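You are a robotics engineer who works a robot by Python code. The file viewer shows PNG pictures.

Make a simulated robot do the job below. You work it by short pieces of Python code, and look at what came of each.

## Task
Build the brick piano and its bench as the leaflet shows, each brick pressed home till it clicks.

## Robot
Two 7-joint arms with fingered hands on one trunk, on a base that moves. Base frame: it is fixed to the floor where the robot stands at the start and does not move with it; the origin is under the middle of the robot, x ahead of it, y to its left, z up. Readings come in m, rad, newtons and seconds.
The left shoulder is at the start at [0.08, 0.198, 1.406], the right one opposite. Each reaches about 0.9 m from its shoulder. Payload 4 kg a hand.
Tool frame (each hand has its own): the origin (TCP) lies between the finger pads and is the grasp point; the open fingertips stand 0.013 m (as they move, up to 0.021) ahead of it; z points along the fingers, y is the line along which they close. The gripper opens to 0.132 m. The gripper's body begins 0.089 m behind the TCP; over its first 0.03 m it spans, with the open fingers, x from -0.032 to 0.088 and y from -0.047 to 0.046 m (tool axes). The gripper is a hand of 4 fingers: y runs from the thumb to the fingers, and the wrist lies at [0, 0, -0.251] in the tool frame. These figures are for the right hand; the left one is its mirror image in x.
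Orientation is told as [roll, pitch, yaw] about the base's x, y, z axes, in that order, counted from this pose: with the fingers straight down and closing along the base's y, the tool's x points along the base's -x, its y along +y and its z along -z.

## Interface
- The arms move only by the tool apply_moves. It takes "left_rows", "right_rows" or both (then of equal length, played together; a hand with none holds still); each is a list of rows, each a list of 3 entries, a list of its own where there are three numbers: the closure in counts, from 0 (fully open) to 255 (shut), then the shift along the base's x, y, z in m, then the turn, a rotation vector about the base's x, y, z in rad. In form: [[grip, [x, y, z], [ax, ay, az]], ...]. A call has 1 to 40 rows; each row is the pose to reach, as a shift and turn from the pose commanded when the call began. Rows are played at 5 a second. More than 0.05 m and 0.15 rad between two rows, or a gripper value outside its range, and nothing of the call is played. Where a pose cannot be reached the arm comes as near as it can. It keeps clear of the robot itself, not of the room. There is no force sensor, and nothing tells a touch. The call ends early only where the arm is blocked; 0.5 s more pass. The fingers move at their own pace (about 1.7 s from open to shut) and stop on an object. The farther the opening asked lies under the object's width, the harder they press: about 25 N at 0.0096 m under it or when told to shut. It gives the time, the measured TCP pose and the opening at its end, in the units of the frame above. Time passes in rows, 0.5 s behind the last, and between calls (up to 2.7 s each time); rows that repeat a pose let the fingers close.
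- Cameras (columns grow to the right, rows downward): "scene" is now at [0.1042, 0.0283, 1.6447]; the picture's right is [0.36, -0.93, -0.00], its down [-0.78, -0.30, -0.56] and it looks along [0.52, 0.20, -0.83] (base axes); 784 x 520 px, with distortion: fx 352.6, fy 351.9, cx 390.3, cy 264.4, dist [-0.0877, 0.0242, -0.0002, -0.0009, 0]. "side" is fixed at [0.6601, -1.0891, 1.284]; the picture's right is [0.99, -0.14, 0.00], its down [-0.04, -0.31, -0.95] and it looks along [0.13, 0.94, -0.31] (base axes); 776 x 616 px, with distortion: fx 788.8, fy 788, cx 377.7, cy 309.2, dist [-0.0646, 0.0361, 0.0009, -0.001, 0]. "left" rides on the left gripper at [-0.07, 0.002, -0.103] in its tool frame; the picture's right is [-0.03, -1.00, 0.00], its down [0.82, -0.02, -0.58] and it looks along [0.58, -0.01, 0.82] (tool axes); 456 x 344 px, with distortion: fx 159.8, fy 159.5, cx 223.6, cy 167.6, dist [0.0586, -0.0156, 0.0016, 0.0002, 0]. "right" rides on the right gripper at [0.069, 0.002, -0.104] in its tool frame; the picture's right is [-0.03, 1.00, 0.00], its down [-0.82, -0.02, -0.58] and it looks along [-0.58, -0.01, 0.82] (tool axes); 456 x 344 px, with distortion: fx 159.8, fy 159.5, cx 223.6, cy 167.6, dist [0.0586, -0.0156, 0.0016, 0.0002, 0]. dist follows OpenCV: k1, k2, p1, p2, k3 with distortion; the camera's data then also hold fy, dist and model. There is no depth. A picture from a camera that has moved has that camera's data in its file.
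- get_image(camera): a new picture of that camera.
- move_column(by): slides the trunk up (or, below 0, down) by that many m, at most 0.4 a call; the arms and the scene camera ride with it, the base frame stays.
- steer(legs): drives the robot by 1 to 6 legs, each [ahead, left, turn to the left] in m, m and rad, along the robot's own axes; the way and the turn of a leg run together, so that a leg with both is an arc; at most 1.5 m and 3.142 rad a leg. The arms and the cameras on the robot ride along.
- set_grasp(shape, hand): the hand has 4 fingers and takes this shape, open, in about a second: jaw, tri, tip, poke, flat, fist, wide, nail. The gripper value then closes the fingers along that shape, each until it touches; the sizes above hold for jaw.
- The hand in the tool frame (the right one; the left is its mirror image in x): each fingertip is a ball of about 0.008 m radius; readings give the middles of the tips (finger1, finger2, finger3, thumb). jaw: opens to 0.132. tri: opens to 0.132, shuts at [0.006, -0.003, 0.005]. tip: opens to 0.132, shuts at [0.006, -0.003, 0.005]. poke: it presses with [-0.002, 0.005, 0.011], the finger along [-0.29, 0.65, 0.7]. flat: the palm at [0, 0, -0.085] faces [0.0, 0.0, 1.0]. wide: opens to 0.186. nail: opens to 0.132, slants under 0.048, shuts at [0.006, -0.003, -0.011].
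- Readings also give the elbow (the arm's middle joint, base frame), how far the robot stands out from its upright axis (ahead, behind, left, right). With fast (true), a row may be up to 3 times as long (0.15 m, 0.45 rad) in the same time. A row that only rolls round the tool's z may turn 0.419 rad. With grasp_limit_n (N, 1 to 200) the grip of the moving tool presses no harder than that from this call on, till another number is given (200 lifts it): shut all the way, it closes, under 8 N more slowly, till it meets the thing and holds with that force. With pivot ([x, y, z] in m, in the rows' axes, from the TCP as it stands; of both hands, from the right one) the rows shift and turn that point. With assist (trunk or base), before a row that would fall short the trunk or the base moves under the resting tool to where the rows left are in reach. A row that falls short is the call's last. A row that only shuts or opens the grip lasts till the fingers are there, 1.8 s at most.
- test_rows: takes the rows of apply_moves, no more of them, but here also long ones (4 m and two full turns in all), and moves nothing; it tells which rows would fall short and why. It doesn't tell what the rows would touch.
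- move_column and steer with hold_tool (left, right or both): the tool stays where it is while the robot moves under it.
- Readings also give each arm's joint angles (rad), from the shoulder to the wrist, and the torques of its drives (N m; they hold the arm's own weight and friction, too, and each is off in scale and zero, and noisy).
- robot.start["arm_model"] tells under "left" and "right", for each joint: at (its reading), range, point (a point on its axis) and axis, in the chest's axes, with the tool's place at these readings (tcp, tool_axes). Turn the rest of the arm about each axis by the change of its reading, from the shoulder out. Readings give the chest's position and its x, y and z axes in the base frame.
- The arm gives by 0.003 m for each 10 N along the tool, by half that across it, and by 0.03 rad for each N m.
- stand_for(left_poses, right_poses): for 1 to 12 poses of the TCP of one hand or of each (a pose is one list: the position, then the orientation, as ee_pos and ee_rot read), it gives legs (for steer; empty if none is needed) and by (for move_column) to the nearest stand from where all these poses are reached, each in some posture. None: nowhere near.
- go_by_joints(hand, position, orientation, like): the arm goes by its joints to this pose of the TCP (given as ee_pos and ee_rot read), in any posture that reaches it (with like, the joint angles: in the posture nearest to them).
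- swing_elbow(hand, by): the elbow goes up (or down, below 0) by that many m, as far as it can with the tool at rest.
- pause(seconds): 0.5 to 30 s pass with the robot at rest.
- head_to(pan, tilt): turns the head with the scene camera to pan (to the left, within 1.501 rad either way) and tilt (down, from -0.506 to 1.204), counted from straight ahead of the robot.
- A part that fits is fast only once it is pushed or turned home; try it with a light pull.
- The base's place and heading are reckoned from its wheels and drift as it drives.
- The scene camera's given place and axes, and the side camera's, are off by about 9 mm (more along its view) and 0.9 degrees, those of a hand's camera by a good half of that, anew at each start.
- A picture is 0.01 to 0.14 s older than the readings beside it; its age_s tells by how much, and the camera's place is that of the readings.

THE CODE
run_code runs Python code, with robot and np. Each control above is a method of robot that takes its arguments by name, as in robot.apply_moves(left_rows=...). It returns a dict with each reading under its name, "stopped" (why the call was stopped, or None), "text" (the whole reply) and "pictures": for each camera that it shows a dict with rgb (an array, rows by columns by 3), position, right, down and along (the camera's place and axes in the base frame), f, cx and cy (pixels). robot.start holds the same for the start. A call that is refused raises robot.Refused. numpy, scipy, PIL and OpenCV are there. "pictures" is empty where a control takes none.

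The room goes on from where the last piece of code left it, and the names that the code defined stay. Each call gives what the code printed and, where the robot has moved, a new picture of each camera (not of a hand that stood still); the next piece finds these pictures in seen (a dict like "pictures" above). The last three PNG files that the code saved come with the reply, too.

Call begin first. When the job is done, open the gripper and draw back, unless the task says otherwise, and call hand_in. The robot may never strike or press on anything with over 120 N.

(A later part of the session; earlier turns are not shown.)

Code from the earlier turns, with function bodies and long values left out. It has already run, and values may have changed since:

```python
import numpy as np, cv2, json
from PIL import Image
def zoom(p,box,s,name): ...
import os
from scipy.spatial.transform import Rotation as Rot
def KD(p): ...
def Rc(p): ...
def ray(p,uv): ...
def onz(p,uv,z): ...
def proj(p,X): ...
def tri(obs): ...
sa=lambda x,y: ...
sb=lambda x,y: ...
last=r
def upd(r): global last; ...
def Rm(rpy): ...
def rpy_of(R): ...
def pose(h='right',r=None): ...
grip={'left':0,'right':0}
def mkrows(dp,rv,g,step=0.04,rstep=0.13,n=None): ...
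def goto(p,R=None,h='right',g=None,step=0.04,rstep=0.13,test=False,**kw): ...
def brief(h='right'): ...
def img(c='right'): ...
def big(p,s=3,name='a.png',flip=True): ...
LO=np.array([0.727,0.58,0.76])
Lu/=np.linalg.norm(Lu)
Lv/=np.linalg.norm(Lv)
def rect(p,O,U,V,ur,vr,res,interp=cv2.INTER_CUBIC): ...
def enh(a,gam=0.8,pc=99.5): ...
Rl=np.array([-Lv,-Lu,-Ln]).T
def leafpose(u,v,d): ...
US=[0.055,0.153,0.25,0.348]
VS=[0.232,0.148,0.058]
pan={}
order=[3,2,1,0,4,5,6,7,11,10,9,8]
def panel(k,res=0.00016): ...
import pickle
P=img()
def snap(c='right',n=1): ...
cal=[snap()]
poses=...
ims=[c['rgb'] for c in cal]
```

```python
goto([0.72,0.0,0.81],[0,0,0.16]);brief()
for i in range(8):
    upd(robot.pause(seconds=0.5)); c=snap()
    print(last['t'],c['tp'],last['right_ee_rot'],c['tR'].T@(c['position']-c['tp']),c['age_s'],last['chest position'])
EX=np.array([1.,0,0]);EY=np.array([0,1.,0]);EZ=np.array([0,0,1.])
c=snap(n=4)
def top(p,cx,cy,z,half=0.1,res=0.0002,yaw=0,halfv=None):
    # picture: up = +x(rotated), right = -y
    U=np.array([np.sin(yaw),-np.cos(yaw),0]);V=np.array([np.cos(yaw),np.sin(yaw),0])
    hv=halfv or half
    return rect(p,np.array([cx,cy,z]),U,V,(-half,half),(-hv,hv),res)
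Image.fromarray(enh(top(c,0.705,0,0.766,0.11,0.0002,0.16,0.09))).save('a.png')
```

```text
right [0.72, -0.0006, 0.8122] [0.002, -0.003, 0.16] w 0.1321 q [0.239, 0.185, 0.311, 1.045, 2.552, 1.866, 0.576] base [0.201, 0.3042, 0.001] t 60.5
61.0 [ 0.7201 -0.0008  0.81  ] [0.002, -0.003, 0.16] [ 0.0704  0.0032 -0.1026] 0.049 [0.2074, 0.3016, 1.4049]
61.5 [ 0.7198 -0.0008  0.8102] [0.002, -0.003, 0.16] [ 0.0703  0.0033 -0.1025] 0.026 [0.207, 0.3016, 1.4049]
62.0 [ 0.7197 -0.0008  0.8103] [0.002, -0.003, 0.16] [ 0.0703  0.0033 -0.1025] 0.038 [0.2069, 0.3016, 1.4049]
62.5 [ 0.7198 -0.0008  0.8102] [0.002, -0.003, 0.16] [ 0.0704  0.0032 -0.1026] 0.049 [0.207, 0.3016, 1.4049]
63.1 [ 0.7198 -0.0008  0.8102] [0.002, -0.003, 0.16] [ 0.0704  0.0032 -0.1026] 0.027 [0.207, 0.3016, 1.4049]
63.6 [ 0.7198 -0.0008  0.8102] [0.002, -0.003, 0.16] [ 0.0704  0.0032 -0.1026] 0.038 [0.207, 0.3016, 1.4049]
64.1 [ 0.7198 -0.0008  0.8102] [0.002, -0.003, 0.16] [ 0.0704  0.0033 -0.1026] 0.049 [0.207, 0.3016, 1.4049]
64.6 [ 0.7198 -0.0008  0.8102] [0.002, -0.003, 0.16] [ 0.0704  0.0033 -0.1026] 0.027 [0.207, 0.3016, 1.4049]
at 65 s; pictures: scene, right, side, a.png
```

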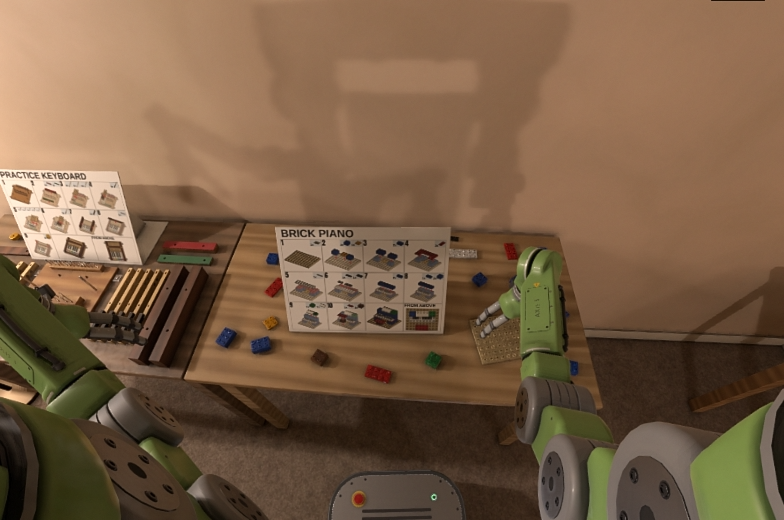

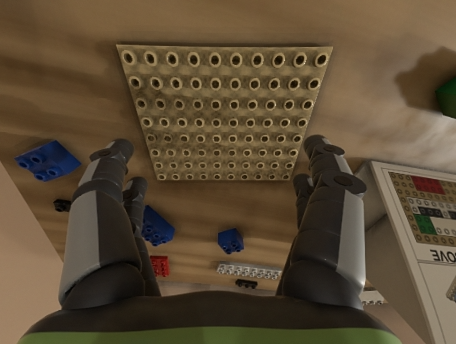

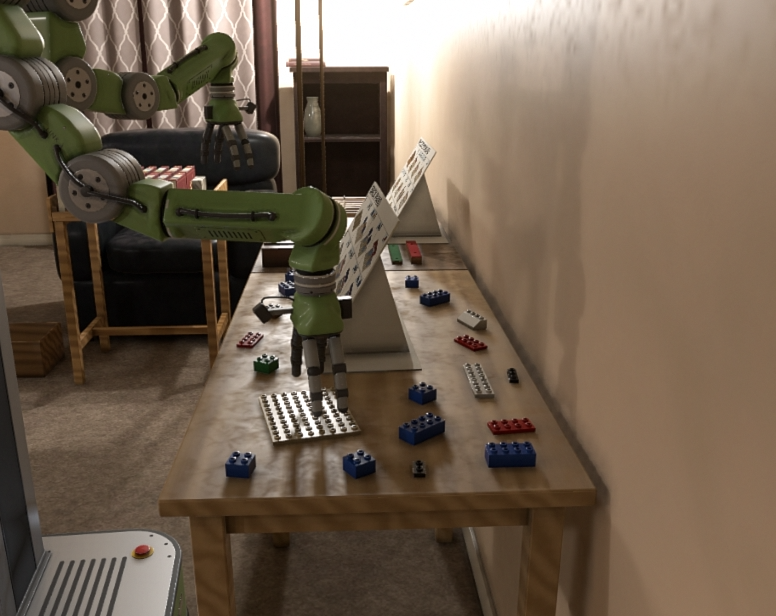

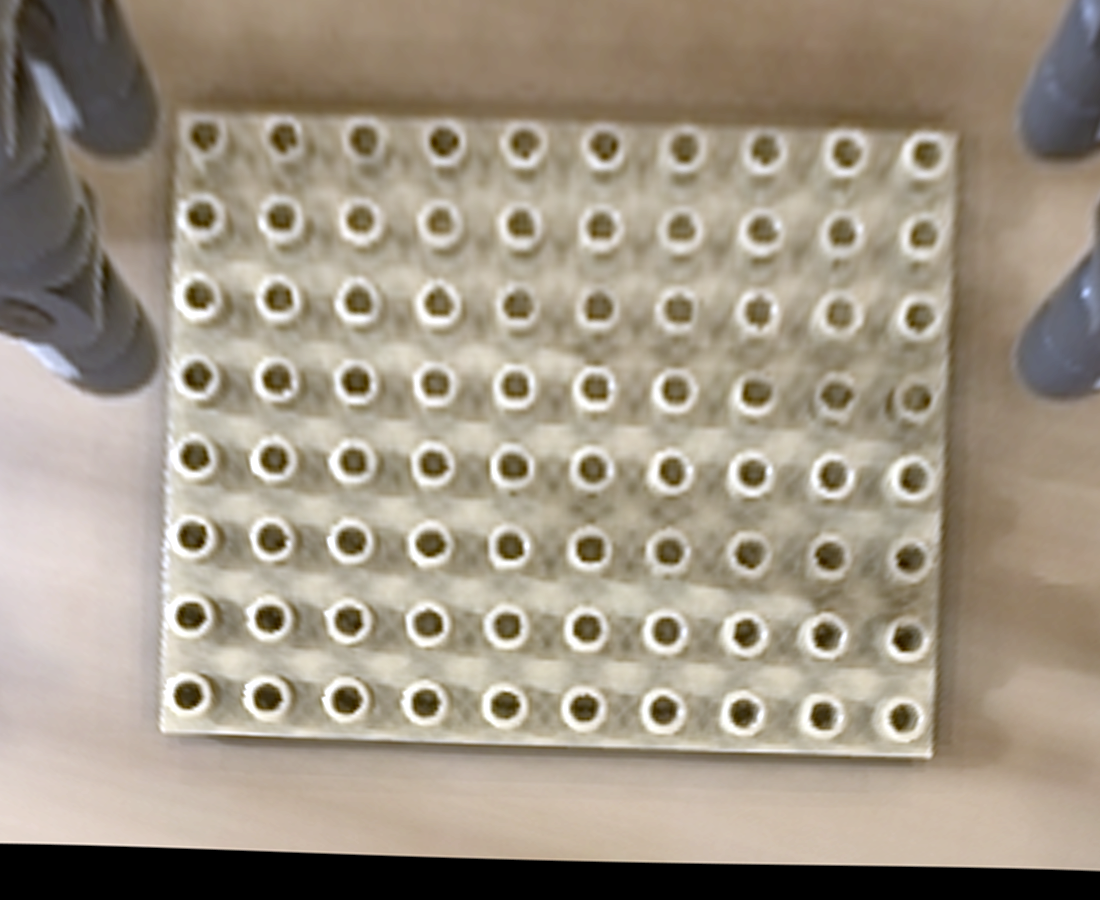

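```python
from scipy.optimize import least_squares
from scipy import ndimage as ndi
cal.append(c)
PIT=0.016
def studs_local(nu=10,nv=8,pit=PIT):
    # local: X = forward (rows j), Y = left (= -col)
    return np.array([[(j-(nv-1)/2)*pit,-(i-(nu-1)/2)*pit,0] for j in range(nv) for i in range(nu)])
def Rz(a): return np.array([[np.cos(a),-np.sin(a),0],[np.sin(a),np.cos(a),0],[0,0,1.]])
RES=0.0002
def ringk(r0=0.0028,r1=0.0047,res=RES):
    n=int(0.0056/res); y,x=np.mgrid[-n:n+1,-n:n+1]*res; r=np.hypot(x,y)
    s=lambda t:1/(1+np.exp(-t/0.00025))
    hole=s(r0-r); ring=s(r-r0)*s(r1-r)
    return (ring/ring.sum()-hole/hole.sum()).astype(np.float32)
KR=ringk()
def peak(m):
    iy,ix=np.unravel_index(np.argmax(m),m.shape)
    if iy in(0,m.shape[0]-1) or ix in (0,m.shape[1]-1): return None
    dx=0.5*(m[iy,ix-1]-m[iy,ix+1])/(m[iy,ix-1]-2*m[iy,ix]+m[iy,ix+1]); dy=0.5*(m[iy-1,ix]-m[iy+1,ix])/(m[iy-1,ix]-2*m[iy,ix]+m[iy+1,ix])
    return ix+dx,iy+dy,m[iy,ix]
def patch(p,X,R,half,res=RES):
    n=int(round(half/res)); g=np.arange(-n,n+1)*res; uu,vv=np.meshgrid(g,g)
    W=X+uu[...,None]*R[:,0]+vv[...,None]*R[:,1]
    q=proj(p,W.reshape(-1,3)).reshape(2*n+1,2*n+1,2).astype(np.float32)
    return cv2.remap(p['rgb'].astype(np.float32),q[...,0],q[...,1],cv2.INTER_CUBIC),q
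def findstud(p,X,R,search=0.004):
    a,q=patch(p,X,R,search+0.0056)
    if q[...,0].min()<1 or q[...,1].min()<1 or q[...,0].max()>p['rgb'].shape[1]-2 or q[...,1].max()>p['rgb'].shape[0]-2: return None
    g=np.log(np.clip(a.mean(2),0,None)+8).astype(np.float32)
    m=cv2.matchTemplate(g,KR,cv2.TM_CCORR)
    pk=peak(m)
    if pk is None: return None
    n=(m.shape[0]-1)/2
    W=X+(pk[0]-n)*RES*R[:,0]+(pk[1]-n)*RES*R[:,1]
    return proj(p,W)[0],pk[2],W,a.mean((0,1))
def corr(p,m):
    q=dict(p); R=Rc(p); q['position']=np.array(p['position'])+R@m[:3]; R2=R@Rot.from_rotvec(m[3:6]).as_matrix()
    q['right'],q['down'],q['along']=R2.T; return q
def detect(p,pl,search):
    R=Rz(pl[3]); out=[]
    for k,s in enumerate(studs_local()):
        f=findstud(p,pl[:3]+R@s,R,search)
        if f and f[1]>0.2 and f[3][0]>1.35*f[3][2]: out.append((k,f[0]))
    return out
pl=np.array([0.705+0.0045,0.0-0.0003,0.766,0.16-0.03]); mnt=np.zeros(6)
def fit(views,dets,pl,mnt,pit=PIT,freepit=False):
    def res(x):
        R=Rz(x[3])@Rot.from_rotvec([x[11],x[12],0]).as_matrix();SL=studs_local(pit=x[10] if freepit else PIT);o=[]
        for p,d in zip(views,dets):
            if len(d)<10: continue
            ks=[k for k,_ in d]; uv=np.array([u for _,u in d])
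            o.append((proj(corr(p,x[4:10]),x[:3]+SL[ks]@R.T)-uv).ravel())
        return np.concatenate(o+[x[4:7]/0.01,x[7:10]/0.02,[(x[10]-PIT)/0.001],x[11:13]/0.002])
    s=least_squares(res,np.r_[pl,mnt,pit,0,0],loss='soft_l1',f_scale=0.7,x_scale=0.001)
    return s.x,s
vs=[0,1,2,3,4,5,12,16,17]
dets=[detect(cal[i],pl,0.005) for i in vs]; print([len(d) for d in dets])
x,s=fit([cal[i] for i in vs],dets,pl,mnt); print(x,np.sqrt(np.mean(s.fun**2)))
for it in range(2):
    pl,mnt=x[:4],x[4:10]
    dets=[detect(corr(p,mnt),pl,0.004) for p in cal]; print([len(d) for d in dets])
    x,s=fit(cal,dets,pl,mnt,freepit=True); print(x,x[10],np.sqrt(np.mean(s.fun**2)))
pl,mnt=x[:4],x[4:10]
for p,d in zip(cal,dets):
    ks=[k for k,_ in d]; uv=np.array([u for _,u in d]); X=pl[:3]+studs_local(pit=x[10])[ks]@Rz(pl[3]).T
    e=onz(corr(p,mnt),uv,pl[2])-X
    print(len(d),np.round(np.median(e,0)*1000,2),np.round(e.std(0)*1000,2))
```

```text
[80, 80, 58, 80, 78, 73, 80, 80, 80]
[ 0.7019  0.0016  0.769   0.134   0.0007 -0.0033 -0.0059  0.0083  0.018   0.0035  0.016   0.0069 -0.0002] 0.5309245293726252
[80, 80, 80, 80, 78, 73, 76, 79, 80, 70, 76, 80, 80, 74, 72, 80, 80, 80]
[ 0.7006  0.0019  0.7694  0.1306  0.0025 -0.0028 -0.0063  0.016   0.0103  0.0022  0.016   0.0003  0.0022] 0.015974430834617394 0.6488629304204908
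[80, 80, 80, 80, 78, 73, 76, 80, 80, 70, 76, 80, 80, 74, 72, 80, 80, 80]
[ 0.7006  0.0019  0.7694  0.1306  0.0025 -0.0028 -0.0063  0.016   0.0103  0.0022  0.016   0.0003  0.0022] 0.015974051788836815 0.6488218573039186
80 [0.45 0.29 0.  ] [0.14 0.13 0.  ]
80 [ 0.19 -0.17  0.  ] [0.21 0.33 0.  ]
80 [ 0.51 -0.01  0.  ] [0.19 0.12 0.  ]
80 [ 0.63 -0.14  0.  ] [0.13 0.1  0.  ]
78 [ 0.22 -0.28  0.  ] [0.24 0.44 0.  ]
73 [ 0.2  -0.03  0.  ] [0.22 0.18 0.  ]
76 [-0.07 -0.55  0.  ] [0.14 0.2  0.  ]
80 [-0.39 -0.15  0.  ] [0.08 0.15 0.  ]
80 [-0.97  0.12  0.  ] [0.16 0.22 0.  ]
70 [0.95 0.19 0.  ] [0.13 0.2  0.  ]
76 [-0.5   0.05  0.  ] [0.1  0.16 0.  ]
80 [-0.26 -0.12  0.  ] [0.15 0.24 0.  ]
80 [-0.87 -0.24  0.  ] [0.14 0.17 0.  ]
74 [-0.21  0.43  0.  ] [0.1  0.12 0.  ]
72 [-0.46  2.08  0.  ] [0.16 0.08 0.  ]
80 [ 0.15 -0.47  0.  ] [0.12 0.1  0.  ]
80 [-0.77 -1.06  0.  ] [0.17 0.15 0.  ]
80 [0.03 1.1  0.  ] [0.22 0.23 0.  ]
at 65 s; pictures: none, as the robot has not moved
```

```python
def setcam(p,pos,R):
    q=dict(p); q['position']=np.array(pos); q['right'],q['down'],q['along']=np.array(R).T; return q
def pnp(p,X,uv,wp=0.004,wr=0.02):
    def res(m): return np.r_[(proj(corr(p,m),X)-uv).ravel(),0.3*m[:3]/wp,0.3*m[3:]/wr]
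    s=least_squares(res,np.zeros(6),loss='soft_l1',f_scale=0.3,x_scale=0.001)
    return corr(p,s.x),np.sqrt(np.mean(s.fun[:-6]**2))
def platecam(p):
    q=corr(p,mnt)
    for sr in (0.004,0.002):
        d=detect(q,pl,sr); ks=[k for k,_ in d]; uv=np.array([u for _,u in d])
        q,e=pnp(q,pl[:3]+studs_local()[ks]@Rz(pl[3]).T,uv)
    return q,e,len(d)
NP=np.mean([c['tR'].T@(c['position']-c['tp']) for c in cal],0); NR=Rot.from_matrix([c['tR'].T@Rc(c) for c in cal]).mean().as_matrix()
MP=NP+NR@mnt[:3]; MR=NR@Rot.from_rotvec(mnt[3:]).as_matrix(); print(NP,MP)
def tool_of(q,mp=None,mr=None):
    mp=MP if mp is None else mp; mr=MR if mr is None else mr
    R=Rc(q)@mr.T; return q['position']-R@mp,R
def rel(dp,rv=(0,0,0),g=None,n=None,h='right',step=0.04,rstep=0.13,hold=0,**kw):
    if g is not None: grip[h]=g
    rows=mkrows(np.array(dp,float),np.array(rv,float),grip[h],step,rstep,n)
    rows+=[rows[-1]]*hold
    return upd(robot.apply_moves(**{h+'_rows':rows},**kw))
def settle(s=0.7): return upd(robot.pause(seconds=s))
cum=np.zeros(6); cal2=[]
for d in [[0,0,0,0,0,0],[1,0,0,0,0,0],[0,1,0,0,0,0],[-.5,0,0,0,0,0],[0,-.5,0,0,0,0],[0,0,-5,0,0,0],[0,0,-5,0,0,0],[0,0,10,0,0,0],[10,0,0,0,0,0],[-10,0,0,0,0,0],[0,0,0,0,0,10],[0,0,0,0,10,0],[0,0,0,10,0,0],[0,0,0,-10,-10,-10],[0,0,-10,0,0,0],[0,0,10,0,0,0]]:
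    d=np.array(d)/1000.; cum+=d
    if np.any(d): rel(d[:3],d[3:])
    settle(); c=snap(); cal2.append(c); q,e,n=platecam(c); tp,tR=tool_of(q); cp,cR=tool_of(c,NP,NR)
    f=lambda p,R:np.round(np.r_[(p-[0.72,0,0.81]-cum[:3]),rpy_of(R)-[0,0,0.16]-cum[3:]]*1000,1)
    print(d*1000,'vis',f(tp,tR),'tcp',f(c['tp'],c['tR']),'cam',f(cp,cR),round(e,2))
```

```text
[ 0.0697  0.0022 -0.1027] [ 0.0756  0.0049 -0.1063]
[0. 0. 0. 0. 0. 0.] vis [-1.5 -1.   1.  -0.3 -4.7  0.5] tcp [-0.2 -0.8  0.2  2.  -3.   0. ] cam [-1.1  0.   0.   1.5 -2.8  0.6] 0.09
[1. 0. 0. 0. 0. 0.] vis [-1.6 -1.5  0.5 -0.5 -4.9  0.6] tcp [ 0.1 -1.3  0.1  2.  -3.   0. ] cam [-1.5 -0.3  0.1  1.7 -2.6  0.3] 0.09
[0. 1. 0. 0. 0. 0.] vis [-1.3 -1.8  1.2 -0.9 -6.5  0.4] tcp [-0.7 -3.2 -0.3  2.  -3.   0. ] cam [-2.1 -0.3  0.5  1.9 -1.2  2.7] 0.09
[-0.5  0.   0.   0.   0.   0. ] vis [-0.9 -1.8  1.2 -1.1 -6.5  0.4] tcp [-0.3 -3.2 -0.3  2.  -3.   0. ] cam [-1.6 -0.3  0.5  1.9 -1.3  2.6] 0.09
[ 0.  -0.5  0.   0.   0.   0. ] vis [-0.9 -1.2  1.2 -1.1 -6.5  0.4] tcp [-0.3 -2.7 -0.3  2.  -3.   0. ] cam [-1.6  0.2  0.5  1.9 -1.3  2.6] 0.09
[ 0.  0. -5.  0.  0.  0.] vis [-1.2 -1.1  0.7 -0.9 -6.7  0.4] tcp [-0.7 -1.4  0.3  2.  -3.   0. ] cam [ 0.8 -0.7  0.3  1.1 -3.3  1.7] 0.1
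[ 0.  0. -5.  0.  0.  0.] vis [-1.  -1.3  0.5 -0.7 -5.1  0.3] tcp [ 0.8 -2.4  0.9  2.  -3.   0. ] cam [-0.9 -0.4  0.9 -0.2 -2.7  1.7] 0.09
[ 0.  0. 10.  0.  0.  0.] vis [-1.3 -1.3  1.1 -0.  -4.4  0.5] tcp [ 0.4 -1.1  1.3  2.  -3.   0. ] cam [-0.  -0.3  0.2 -0.1 -3.6  1.2] 0.09
[10.  0.  0.  0.  0.  0.] vis [-1.2 -2.   0.8 -1.5 -4.4  0.4] tcp [-0.5 -3.  -0.7  2.  -3.   0. ] cam [-1.3 -1.7  1.3  0.3 -1.7  0.2] 0.1
[-10.   0.   0.   0.   0.   0.] vis [-1.6 -1.2  0.9 -0.4 -5.5  0.4] tcp [-0.7 -2.1  0.4  2.  -3.   0. ] cam [-1.7 -0.7  1.6  0.6 -2.   0.3] 0.09
[ 0.  0.  0.  0.  0. 10.] vis [-1.5 -1.2  0.8 -1.  -3.8 -0.7] tcp [-0.5 -2.1  0.3  2.  -2.  -0. ] cam [-1.8 -1.1  1.1  1.7  0.  -0.7] 0.09
[ 0.  0.  0.  0. 10.  0.] vis [-1.  -1.4  0.4 -0.2 -3.7 -1. ] tcp [ 0.5 -2.5  0.3  2.  -1.  -1. ] cam [-0.3 -0.7  0.1  2.  -1.4 -0.1] 0.09
[ 0.  0.  0. 10.  0.  0.] vis [-1.1 -1.8  0.9 -2.3 -4.4 -0.8] tcp [ 0.4 -2.8  0.8 -0.   0.  -1. ] cam [-1.3 -2.3  1.4 -0.4 -2.   0.1] 0.09
[  0.   0.   0. -10. -10. -10.] vis [-1.  -1.4  0.4 -1.8 -0.7  0.6] tcp [-0.4 -3.   0.  -0.   2.  -0. ] cam [-2.4 -0.7  0.5  0.1  3.1  0.4] 0.09
[  0.   0. -10.   0.   0.   0.] vis [-1.  -1.1  0.7 -2.5 -1.   0.2] tcp [-0.1 -1.7  1.1 -0.   2.  -0. ] cam [-0.5  0.4  0.9 -0.7  2.9  1.4] 0.1
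[ 0.  0. 10.  0.  0.  0.] vis [-1.  -1.   1.2 -2.5 -0.5  0.6] tcp [ 0.4 -1.9  1.2 -0.   2.  -0. ] cam [-1.2 -1.1  1.2 -1.1  2.4  1.1] 0.1
at 83 s; pictures: scene, side
```

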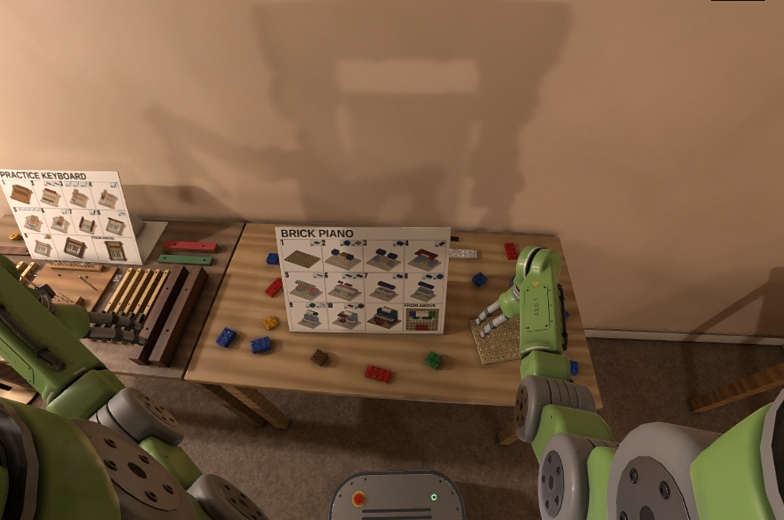

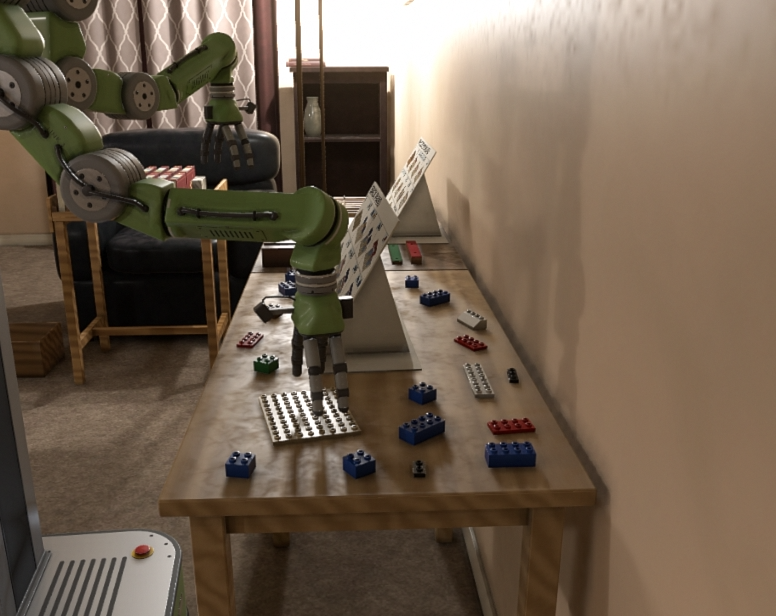

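```python
cmd={'right':[np.array([0.72,0,0.81])+cum[:3]+[-0.0001,-0.002,0.0004],Rm([0.001,-0.001,0.16])]}
def rel(dp,rv=(0,0,0),g=None,n=None,h='right',step=0.04,rstep=0.13,hold=0,**kw):
    if g is not None: grip[h]=g
    dp=np.array(dp,float);rv=np.array(rv,float)
    rows=mkrows(dp,rv,grip[h],step,rstep,n)
    rows+=[rows[-1]]*hold
    r=upd(robot.apply_moves(**{h+'_rows':rows},**kw))
    if h not in cmd or r['stopped'] or 'short' in r['text']:
        cmd[h]=list(pose(h)); 
        if 'short' in r['text']: print([l for l in r['text'].split('\n') if 'short' in l])
    else:
        cmd[h]=[cmd[h][0]+dp,Rot.from_rotvec(rv).as_matrix()@cmd[h][1]]
    return r
def resync(h='right'): cmd[h]=list(pose(h))
def go(p=None,R=None,h='right',test=False,**kw):
    if h not in cmd: resync(h)
    p0,Rc0=cmd[h]
    if p is None: p=p0
    if R is None: R=Rc0
    R=np.array(R,float)
    if R.shape==(3,): R=Rm(R)
    dp=np.array(p,float)-p0; rv=Rot.from_matrix(R@Rc0.T).as_rotvec()
    if test: return robot.test_rows(**{h+'_rows':mkrows(dp,rv,grip[h])})['text']
    return rel(dp,rv,h=h,**kw)
_snap=snap
def snap(c='right',n=1):
    p=_snap(c,n); p['cp'],p['cR']=cmd['right'][0].copy(),cmd['right'][1].copy(); return p
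cal3=[]
poses=[([0.72,0.0,0.81],[0,0,0.13]),([0.70,0.0,0.83],[0,-0.25,0.13]),([0.74,0.0,0.83],[0,0.2,0.13]),([0.72,0.02,0.83],[0.3,0,0.13]),([0.72,-0.03,0.83],[-0.25,0,0.13]),
([0.72,0.01,0.82],[0,0,0.95]),([0.70,0.02,0.81],[0,0,1.70]),([0.70,0.02,0.82],[0,0.25,1.70]),([0.70,0.02,0.82],[0,-0.25,1.70]),([0.67,0.02,0.82],[0,0,2.5]),([0.67,0.0,0.81],[0,0,3.27]),([0.70,0.0,0.82],[0,0,1.7]),([0.72,0.0,0.82],[0,0,0.13]),([0.72,-0.02,0.82],[0,0,-0.7]),([0.70,-0.03,0.81],[0,0,-1.44]),([0.72,0.0,0.81],[0,0,0.13])]
for p,o in poses:
    r=go(p,o)
    if r['stopped']: break
    settle(); c=snap(); c['vis']=platecam(c)[0]; cal3.append(c)
def he(views,keyp,keyR):
    def res(x):
        mp=MP+x[:3]; mr=MR@Rot.from_rotvec(x[3:6]).as_matrix(); G=Rot.from_rotvec(x[9:12]).as_matrix(); o=[]
        for c in views:
            tp,tR=tool_of(c['vis'],mp,mr); tp=G@(tp-pl[:3])+pl[:3]+x[6:9]; tR=G@tR
            o.append(np.r_[(tp-c[keyp])*1000,Rot.from_matrix(tR@c[keyR].T).as_rotvec()*150])
        return np.concatenate(o)
    s=least_squares(res,np.zeros(12),x_scale=0.001); return s
for kp,kR in (('cp','cR'),('tp','tR')):
    s=he(cal3,kp,kR); print(np.round(s.x*1000,1)); print(np.round(s.fun.reshape(-1,6)*[1,1,1,1/.15,1/.15,1/.15],1))
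```

```text
[-0.2 -0.8 -2.7 -1.   2.9 -4.   2.  -1.3  1.6  1.5 -1.6  7.5]
[[ 0.9  0.1 -0.2 -0.8  0.3 -2.2]
 [-1.1 -0.1  0.5  0.5  2.9 -1.9]
 [ 0.8  0.4  0.1 -1.5  2.7 -3.6]
 [-0.2  0.8  0.4 -0.9 -1.4 -1.2]
 [ 0.1 -0.4  0.6 -2.7  2.3 -1.9]
 [ 0.1  0.1 -0.3 -0.3  1.  -1. ]
 [ 0.3  0.1 -0.2 -1.8 -0.6 -3.8]
 [ 0.3 -0.3  0.1  0.6  2.1  0.1]
 [ 0.4 -0.1  0.2  3.   1.1  1.6]
 [-0.4  0.  -0.4 -2.5 -5.1  4.3]
 [-0.1 -0.5 -0.6 -0.3  0.4  0.5]
 [ 0.2 -0.4 -0.   5.3  1.8  0.8]
 [-0.   0.4  0.1 -2.2 -4.1  1.7]
 [-0.6 -0.2 -0.2  2.2  3.4  2.5]
 [-0.3  0.1 -0.  -1.7 -0.7  4. ]
 [-0.2  0.1 -0.1  3.9 -4.  -1.3]]
[ 0.3 -0.5 -0.9 -3.4 -1.6 -0.4  1.  -1.1  1.1  0.3  0.3  0.1]
[[ 0.9  0.8  0.6  0.8  2.  -0.1]
 [ 0.3 -0.9 -0.1 -0.6 -0.9  1.2]
 [-0.1  1.  -0.4 -0.4  1.3 -0.8]
 [ 0.   0.6  0.2 -0.1 -1.7  0.3]
 [-0.3  0.4  0.1 -1.6  0.1 -0.5]
 [-0.1 -0.6  1.   0.4 -2.4 -0.8]
 [ 0.2 -0.1 -0.2 -0.4  2.4  0.3]
 [-0.6 -0.1 -0.7 -0.3 -0.6  0.6]
 [ 0.7 -0.2 -0.8  3.  -0.4 -0. ]
 [ 0.   0.3 -0.4  0.5 -2.8  0.4]
 [-0.5 -0.4  0.2 -0.7 -1.8  0.4]
 [-0.1 -0.5  0.2  2.   2.2  0.9]
 [ 0.2 -0.3 -0.3  0.9  1.8 -1.2]
 [ 0.2  0.3  0.4  0.6  2.2 -0.4]
 [-1.1  0.3  0.3 -2.4 -0.4  0.1]
 [ 0.  -0.4  0.   1.1  0.1 -1.2]]
at 123 s; pictures: scene, side
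```

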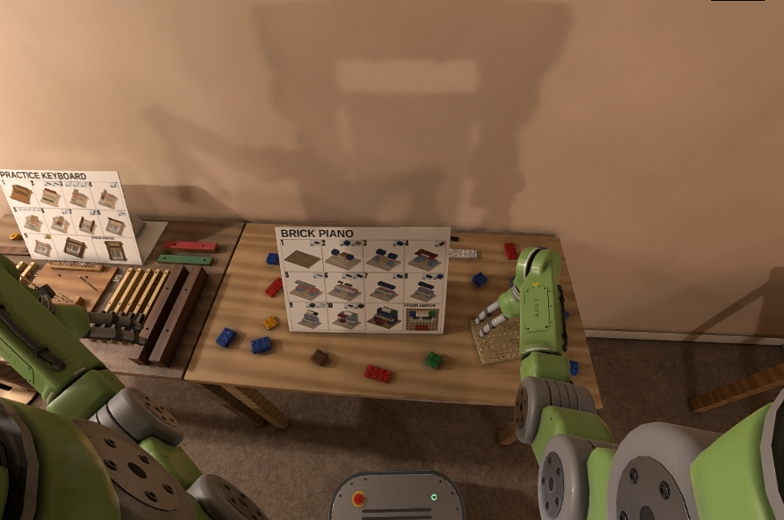

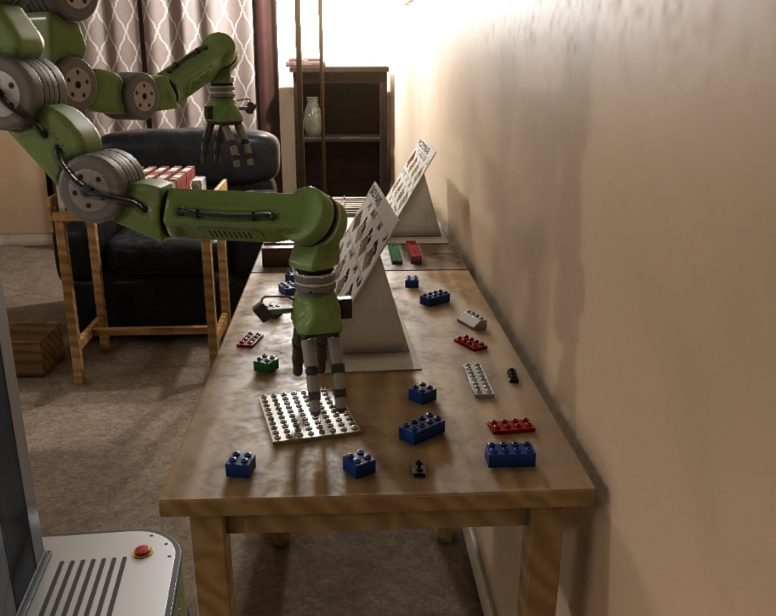

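```python
s1=he(cal3,'cp','cR').x; s2=he(cal3,'tp','tR').x
MP=MP+0.35*s1[:3]+0.65*s2[:3]; MR=MR@Rot.from_rotvec(s2[3:6]).as_matrix(); pl=pl+np.r_[s2[6:9],0]
print(MP,pl)
def camfrom(p,tp,tR): return setcam(p,tp+tR@MP,tR@MR)
def camr(p): # best estimate from readings
    cp,cR=tool_of(p,NP,NR)
    return camfrom(p,0.6*p['tp']+0.4*cp,p['tR'])
def toolcam(p): return setcam(p,MP,MR)
def draw(p,polys,s=4,box=None,gam=0.75,flip=True):
    a=enh(p['rgb'],gam,99.8); a=cv2.resize(a,None,fx=s,fy=s,interpolation=cv2.INTER_CUBIC)
    for X,col in polys:
        q=(proj(p,X)+0.5)*s-0.5
        cv2.polylines(a,[np.round(q*16).astype(np.int32)],False,col,1,cv2.LINE_AA,4)
    if box is not None: a=a[int(box[1]*s):int(box[3]*s),int(box[0]*s):int(box[2]*s)]
    return a[::-1,::-1].copy() if flip else a
def ball(p,X,r=0.008):
    d=X-p['position'];d/=np.linalg.norm(d);u=np.cross(d,[0.3,0.5,0.8]);u/=np.linalg.norm(u);v=np.cross(d,u);t=np.linspace(0,2*np.pi,30)[:,None]
    return X+r*(np.cos(t)*u+np.sin(t)*v)
go([0.72,0,0.86])
outs=[]
for sh,g in (('jaw',190),('tip',190),('tri',190),('nail',170),('nail',190),('nail',255)):
    if last['right_shape']!=sh: upd(robot.set_grasp(shape=sh,hand='right'))
    rel([0,0,0],g=g); settle(); c=snap(); q=toolcam(c); print(sh,g,c['w'],c['tips'].tolist())
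    outs.append(draw(q,[(ball(q,t),(0,255,0)) for t in c['tips']],3,(120,100,330,300)))
Image.fromarray(np.vstack([np.hstack(outs[:3]),np.hstack(outs[3:])])).save('a.png')
```

```text
[ 0.0757  0.0043 -0.1078] [0.7016 0.0009 0.7705 0.1306]
jaw 190 0.0344 [[0.018, 0.0249, 0.0056], [-0.0178, 0.0251, 0.0042], [-0.0176, -0.0244, 0.0047], [0.0182, -0.0243, 0.0048]]
tip 190 0.0346 [[0.0181, 0.0253, 0.0048], [-0.0179, 0.0262, 0.005], [-0.0177, -0.0252, 0.0052], [0.0182, -0.0257, 0.0052]]
tri 190 0.0328 [[0.0177, 0.0239, 0.0051], [-0.0183, 0.0243, 0.0057], [-0.0174, -0.0239, 0.0054], [0.0173, -0.0252, 0.005]]
nail 170 0.0431 [[0.0185, 0.0297, -0.0108], [-0.0178, 0.0299, -0.0113], [-0.0176, -0.0299, -0.0108], [0.0176, -0.0298, -0.0095]]
nail 190 0.0315 [[0.0182, 0.025, -0.011], [-0.0189, 0.0251, -0.0118], [-0.0185, -0.0255, -0.0111], [0.0175, -0.0249, -0.0108]]
nail 255 0.0 [[0.0179, 0.004, -0.0127], [-0.0182, 0.0057, -0.0096], [-0.0182, -0.0055, -0.0097], [0.0184, -0.0059, -0.0116]]
at 144 s; pictures: scene, right, side, a.png
```

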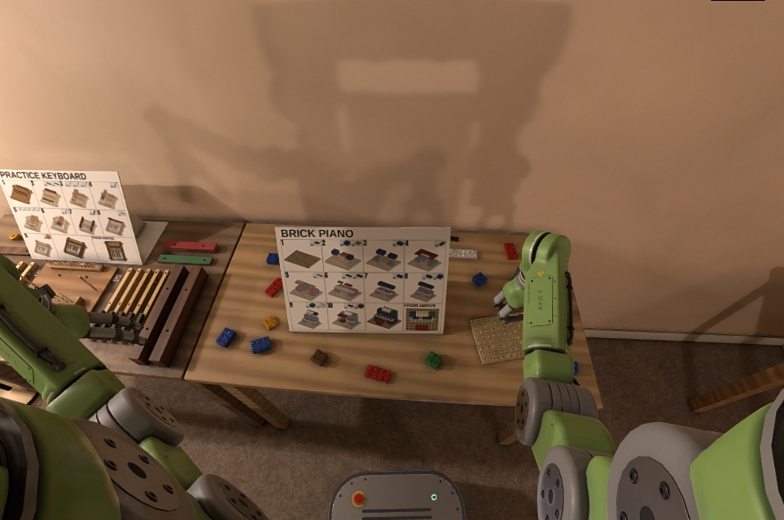

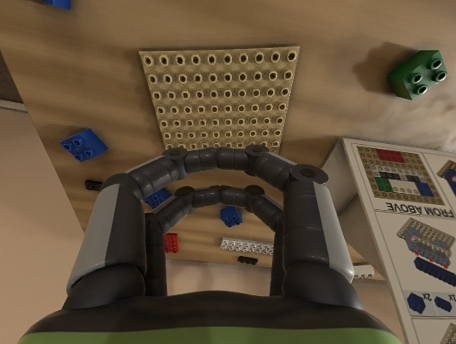

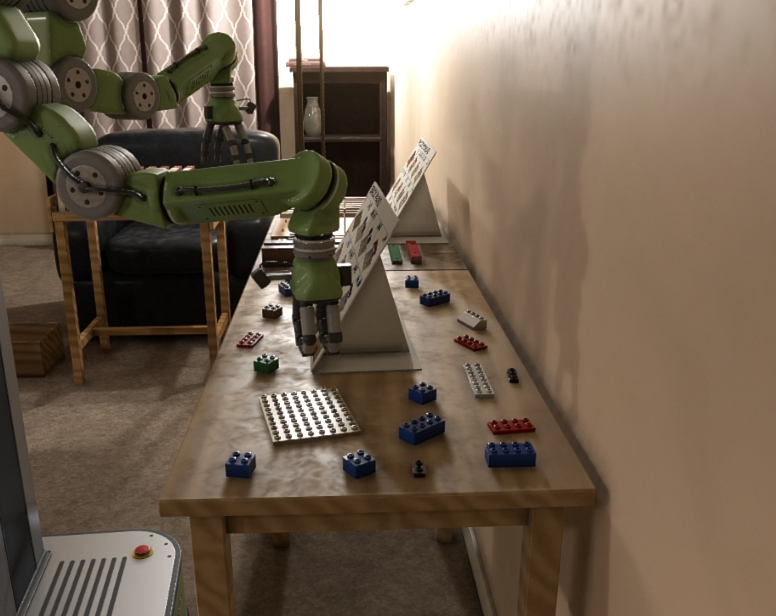

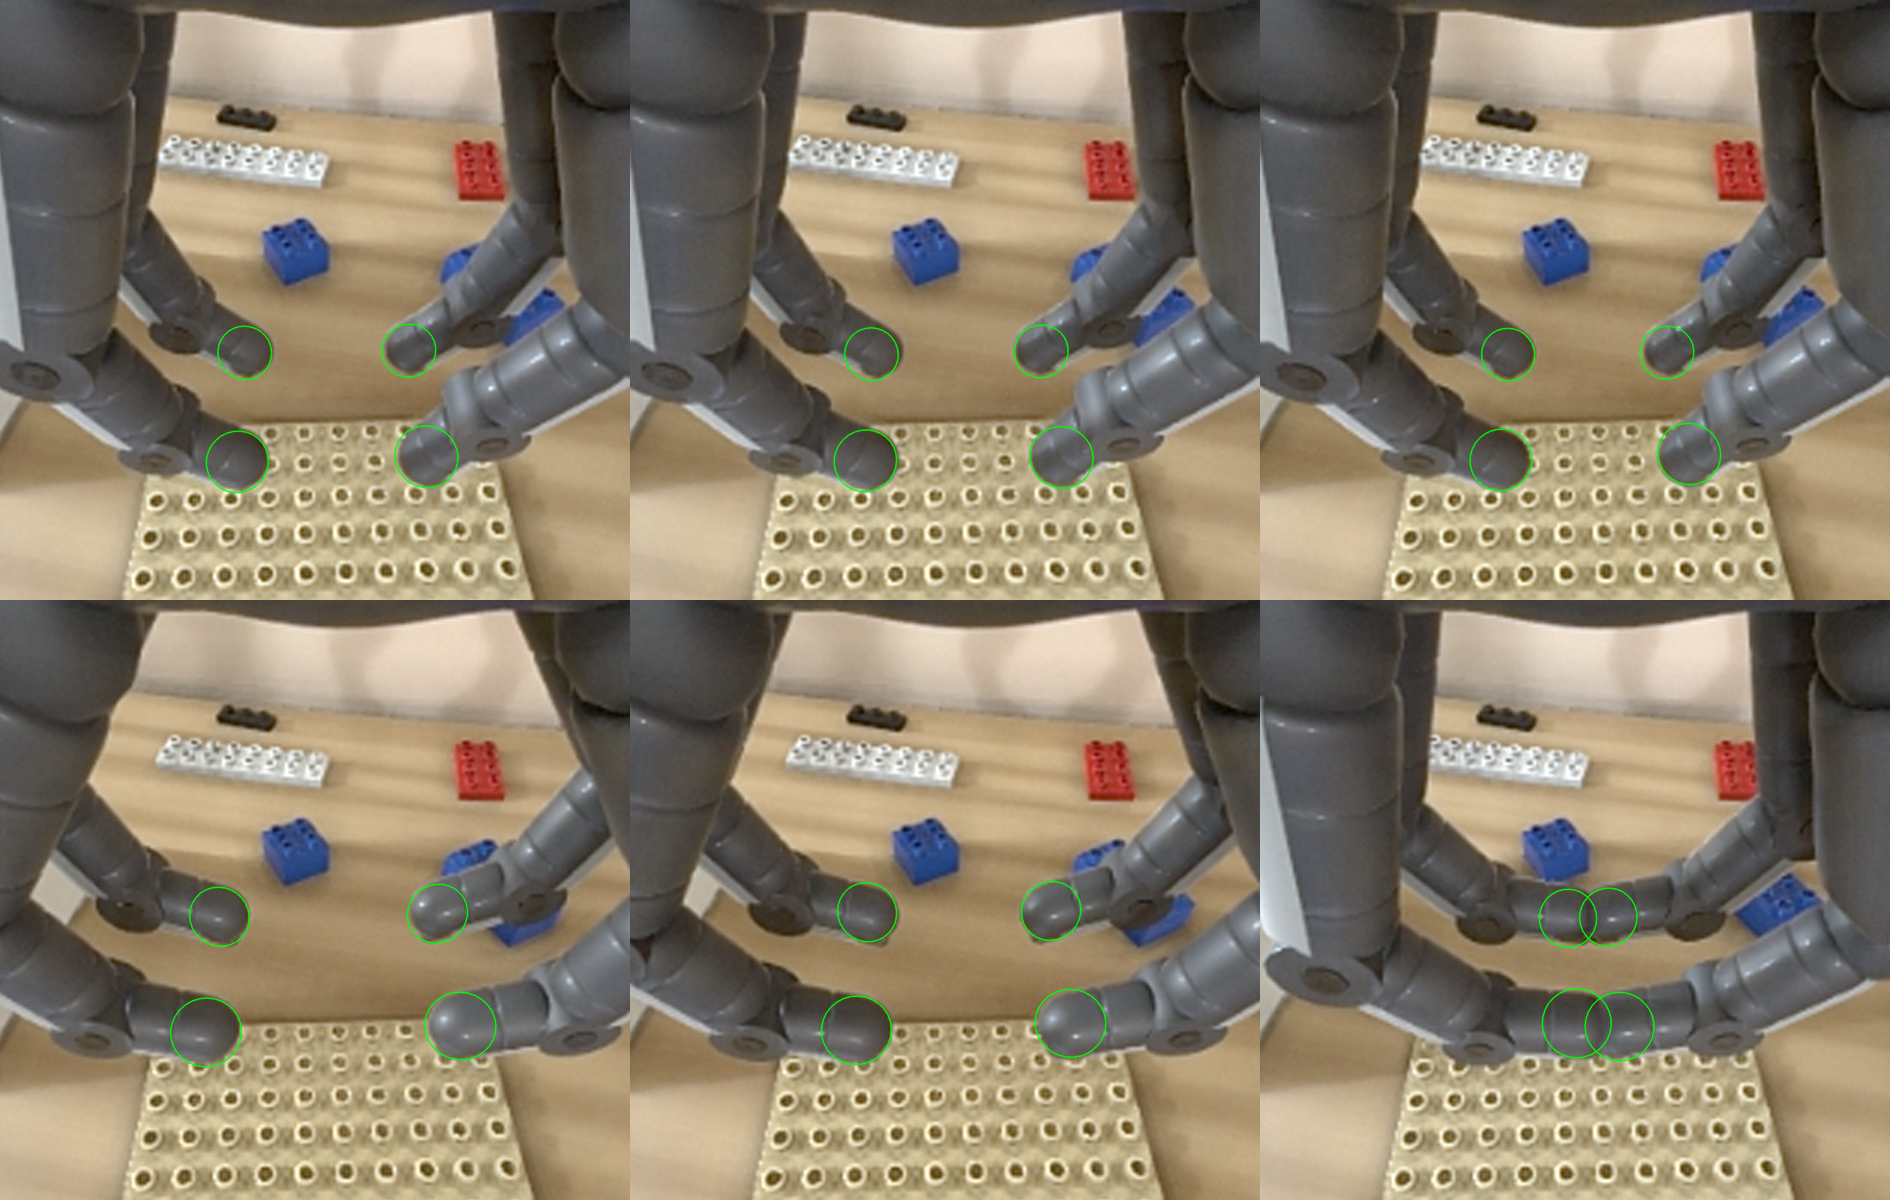

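```python
print(os.cpu_count())
upd(robot.set_grasp(shape='jaw',hand='right')); grip['right']=0
bv=[]
for p,o in [([0.765,-0.165,0.83],[0,0,0.6]),([0.765,-0.165,0.81],[0,0,1.6]),([0.765,-0.165,0.81],[0,0,-0.4]),([0.765,-0.165,0.81],[0,0,0.6])]:
    go(p,o); settle(); bv.append(snap(n=4))
outs=[]
for c in bv:
    q=camr(c); u=proj(q,[0.762,-0.163,0.772])[0]; outs.append(draw(q,[],7,(int(u[0])-45,int(u[1])-40,int(u[0])+45,int(u[1])+40)))
Image.fromarray(np.vstack([np.hstack(outs[:2]),np.hstack(outs[2:])])).save('a.png')
Image.fromarray(np.hstack([enh(top(camr(c),0.762,-0.163,0.783,0.04,0.0002)) for c in bv])).save('b.png')
```

```text
2
at 157 s; pictures: scene, right, side, a.png, b.png
```

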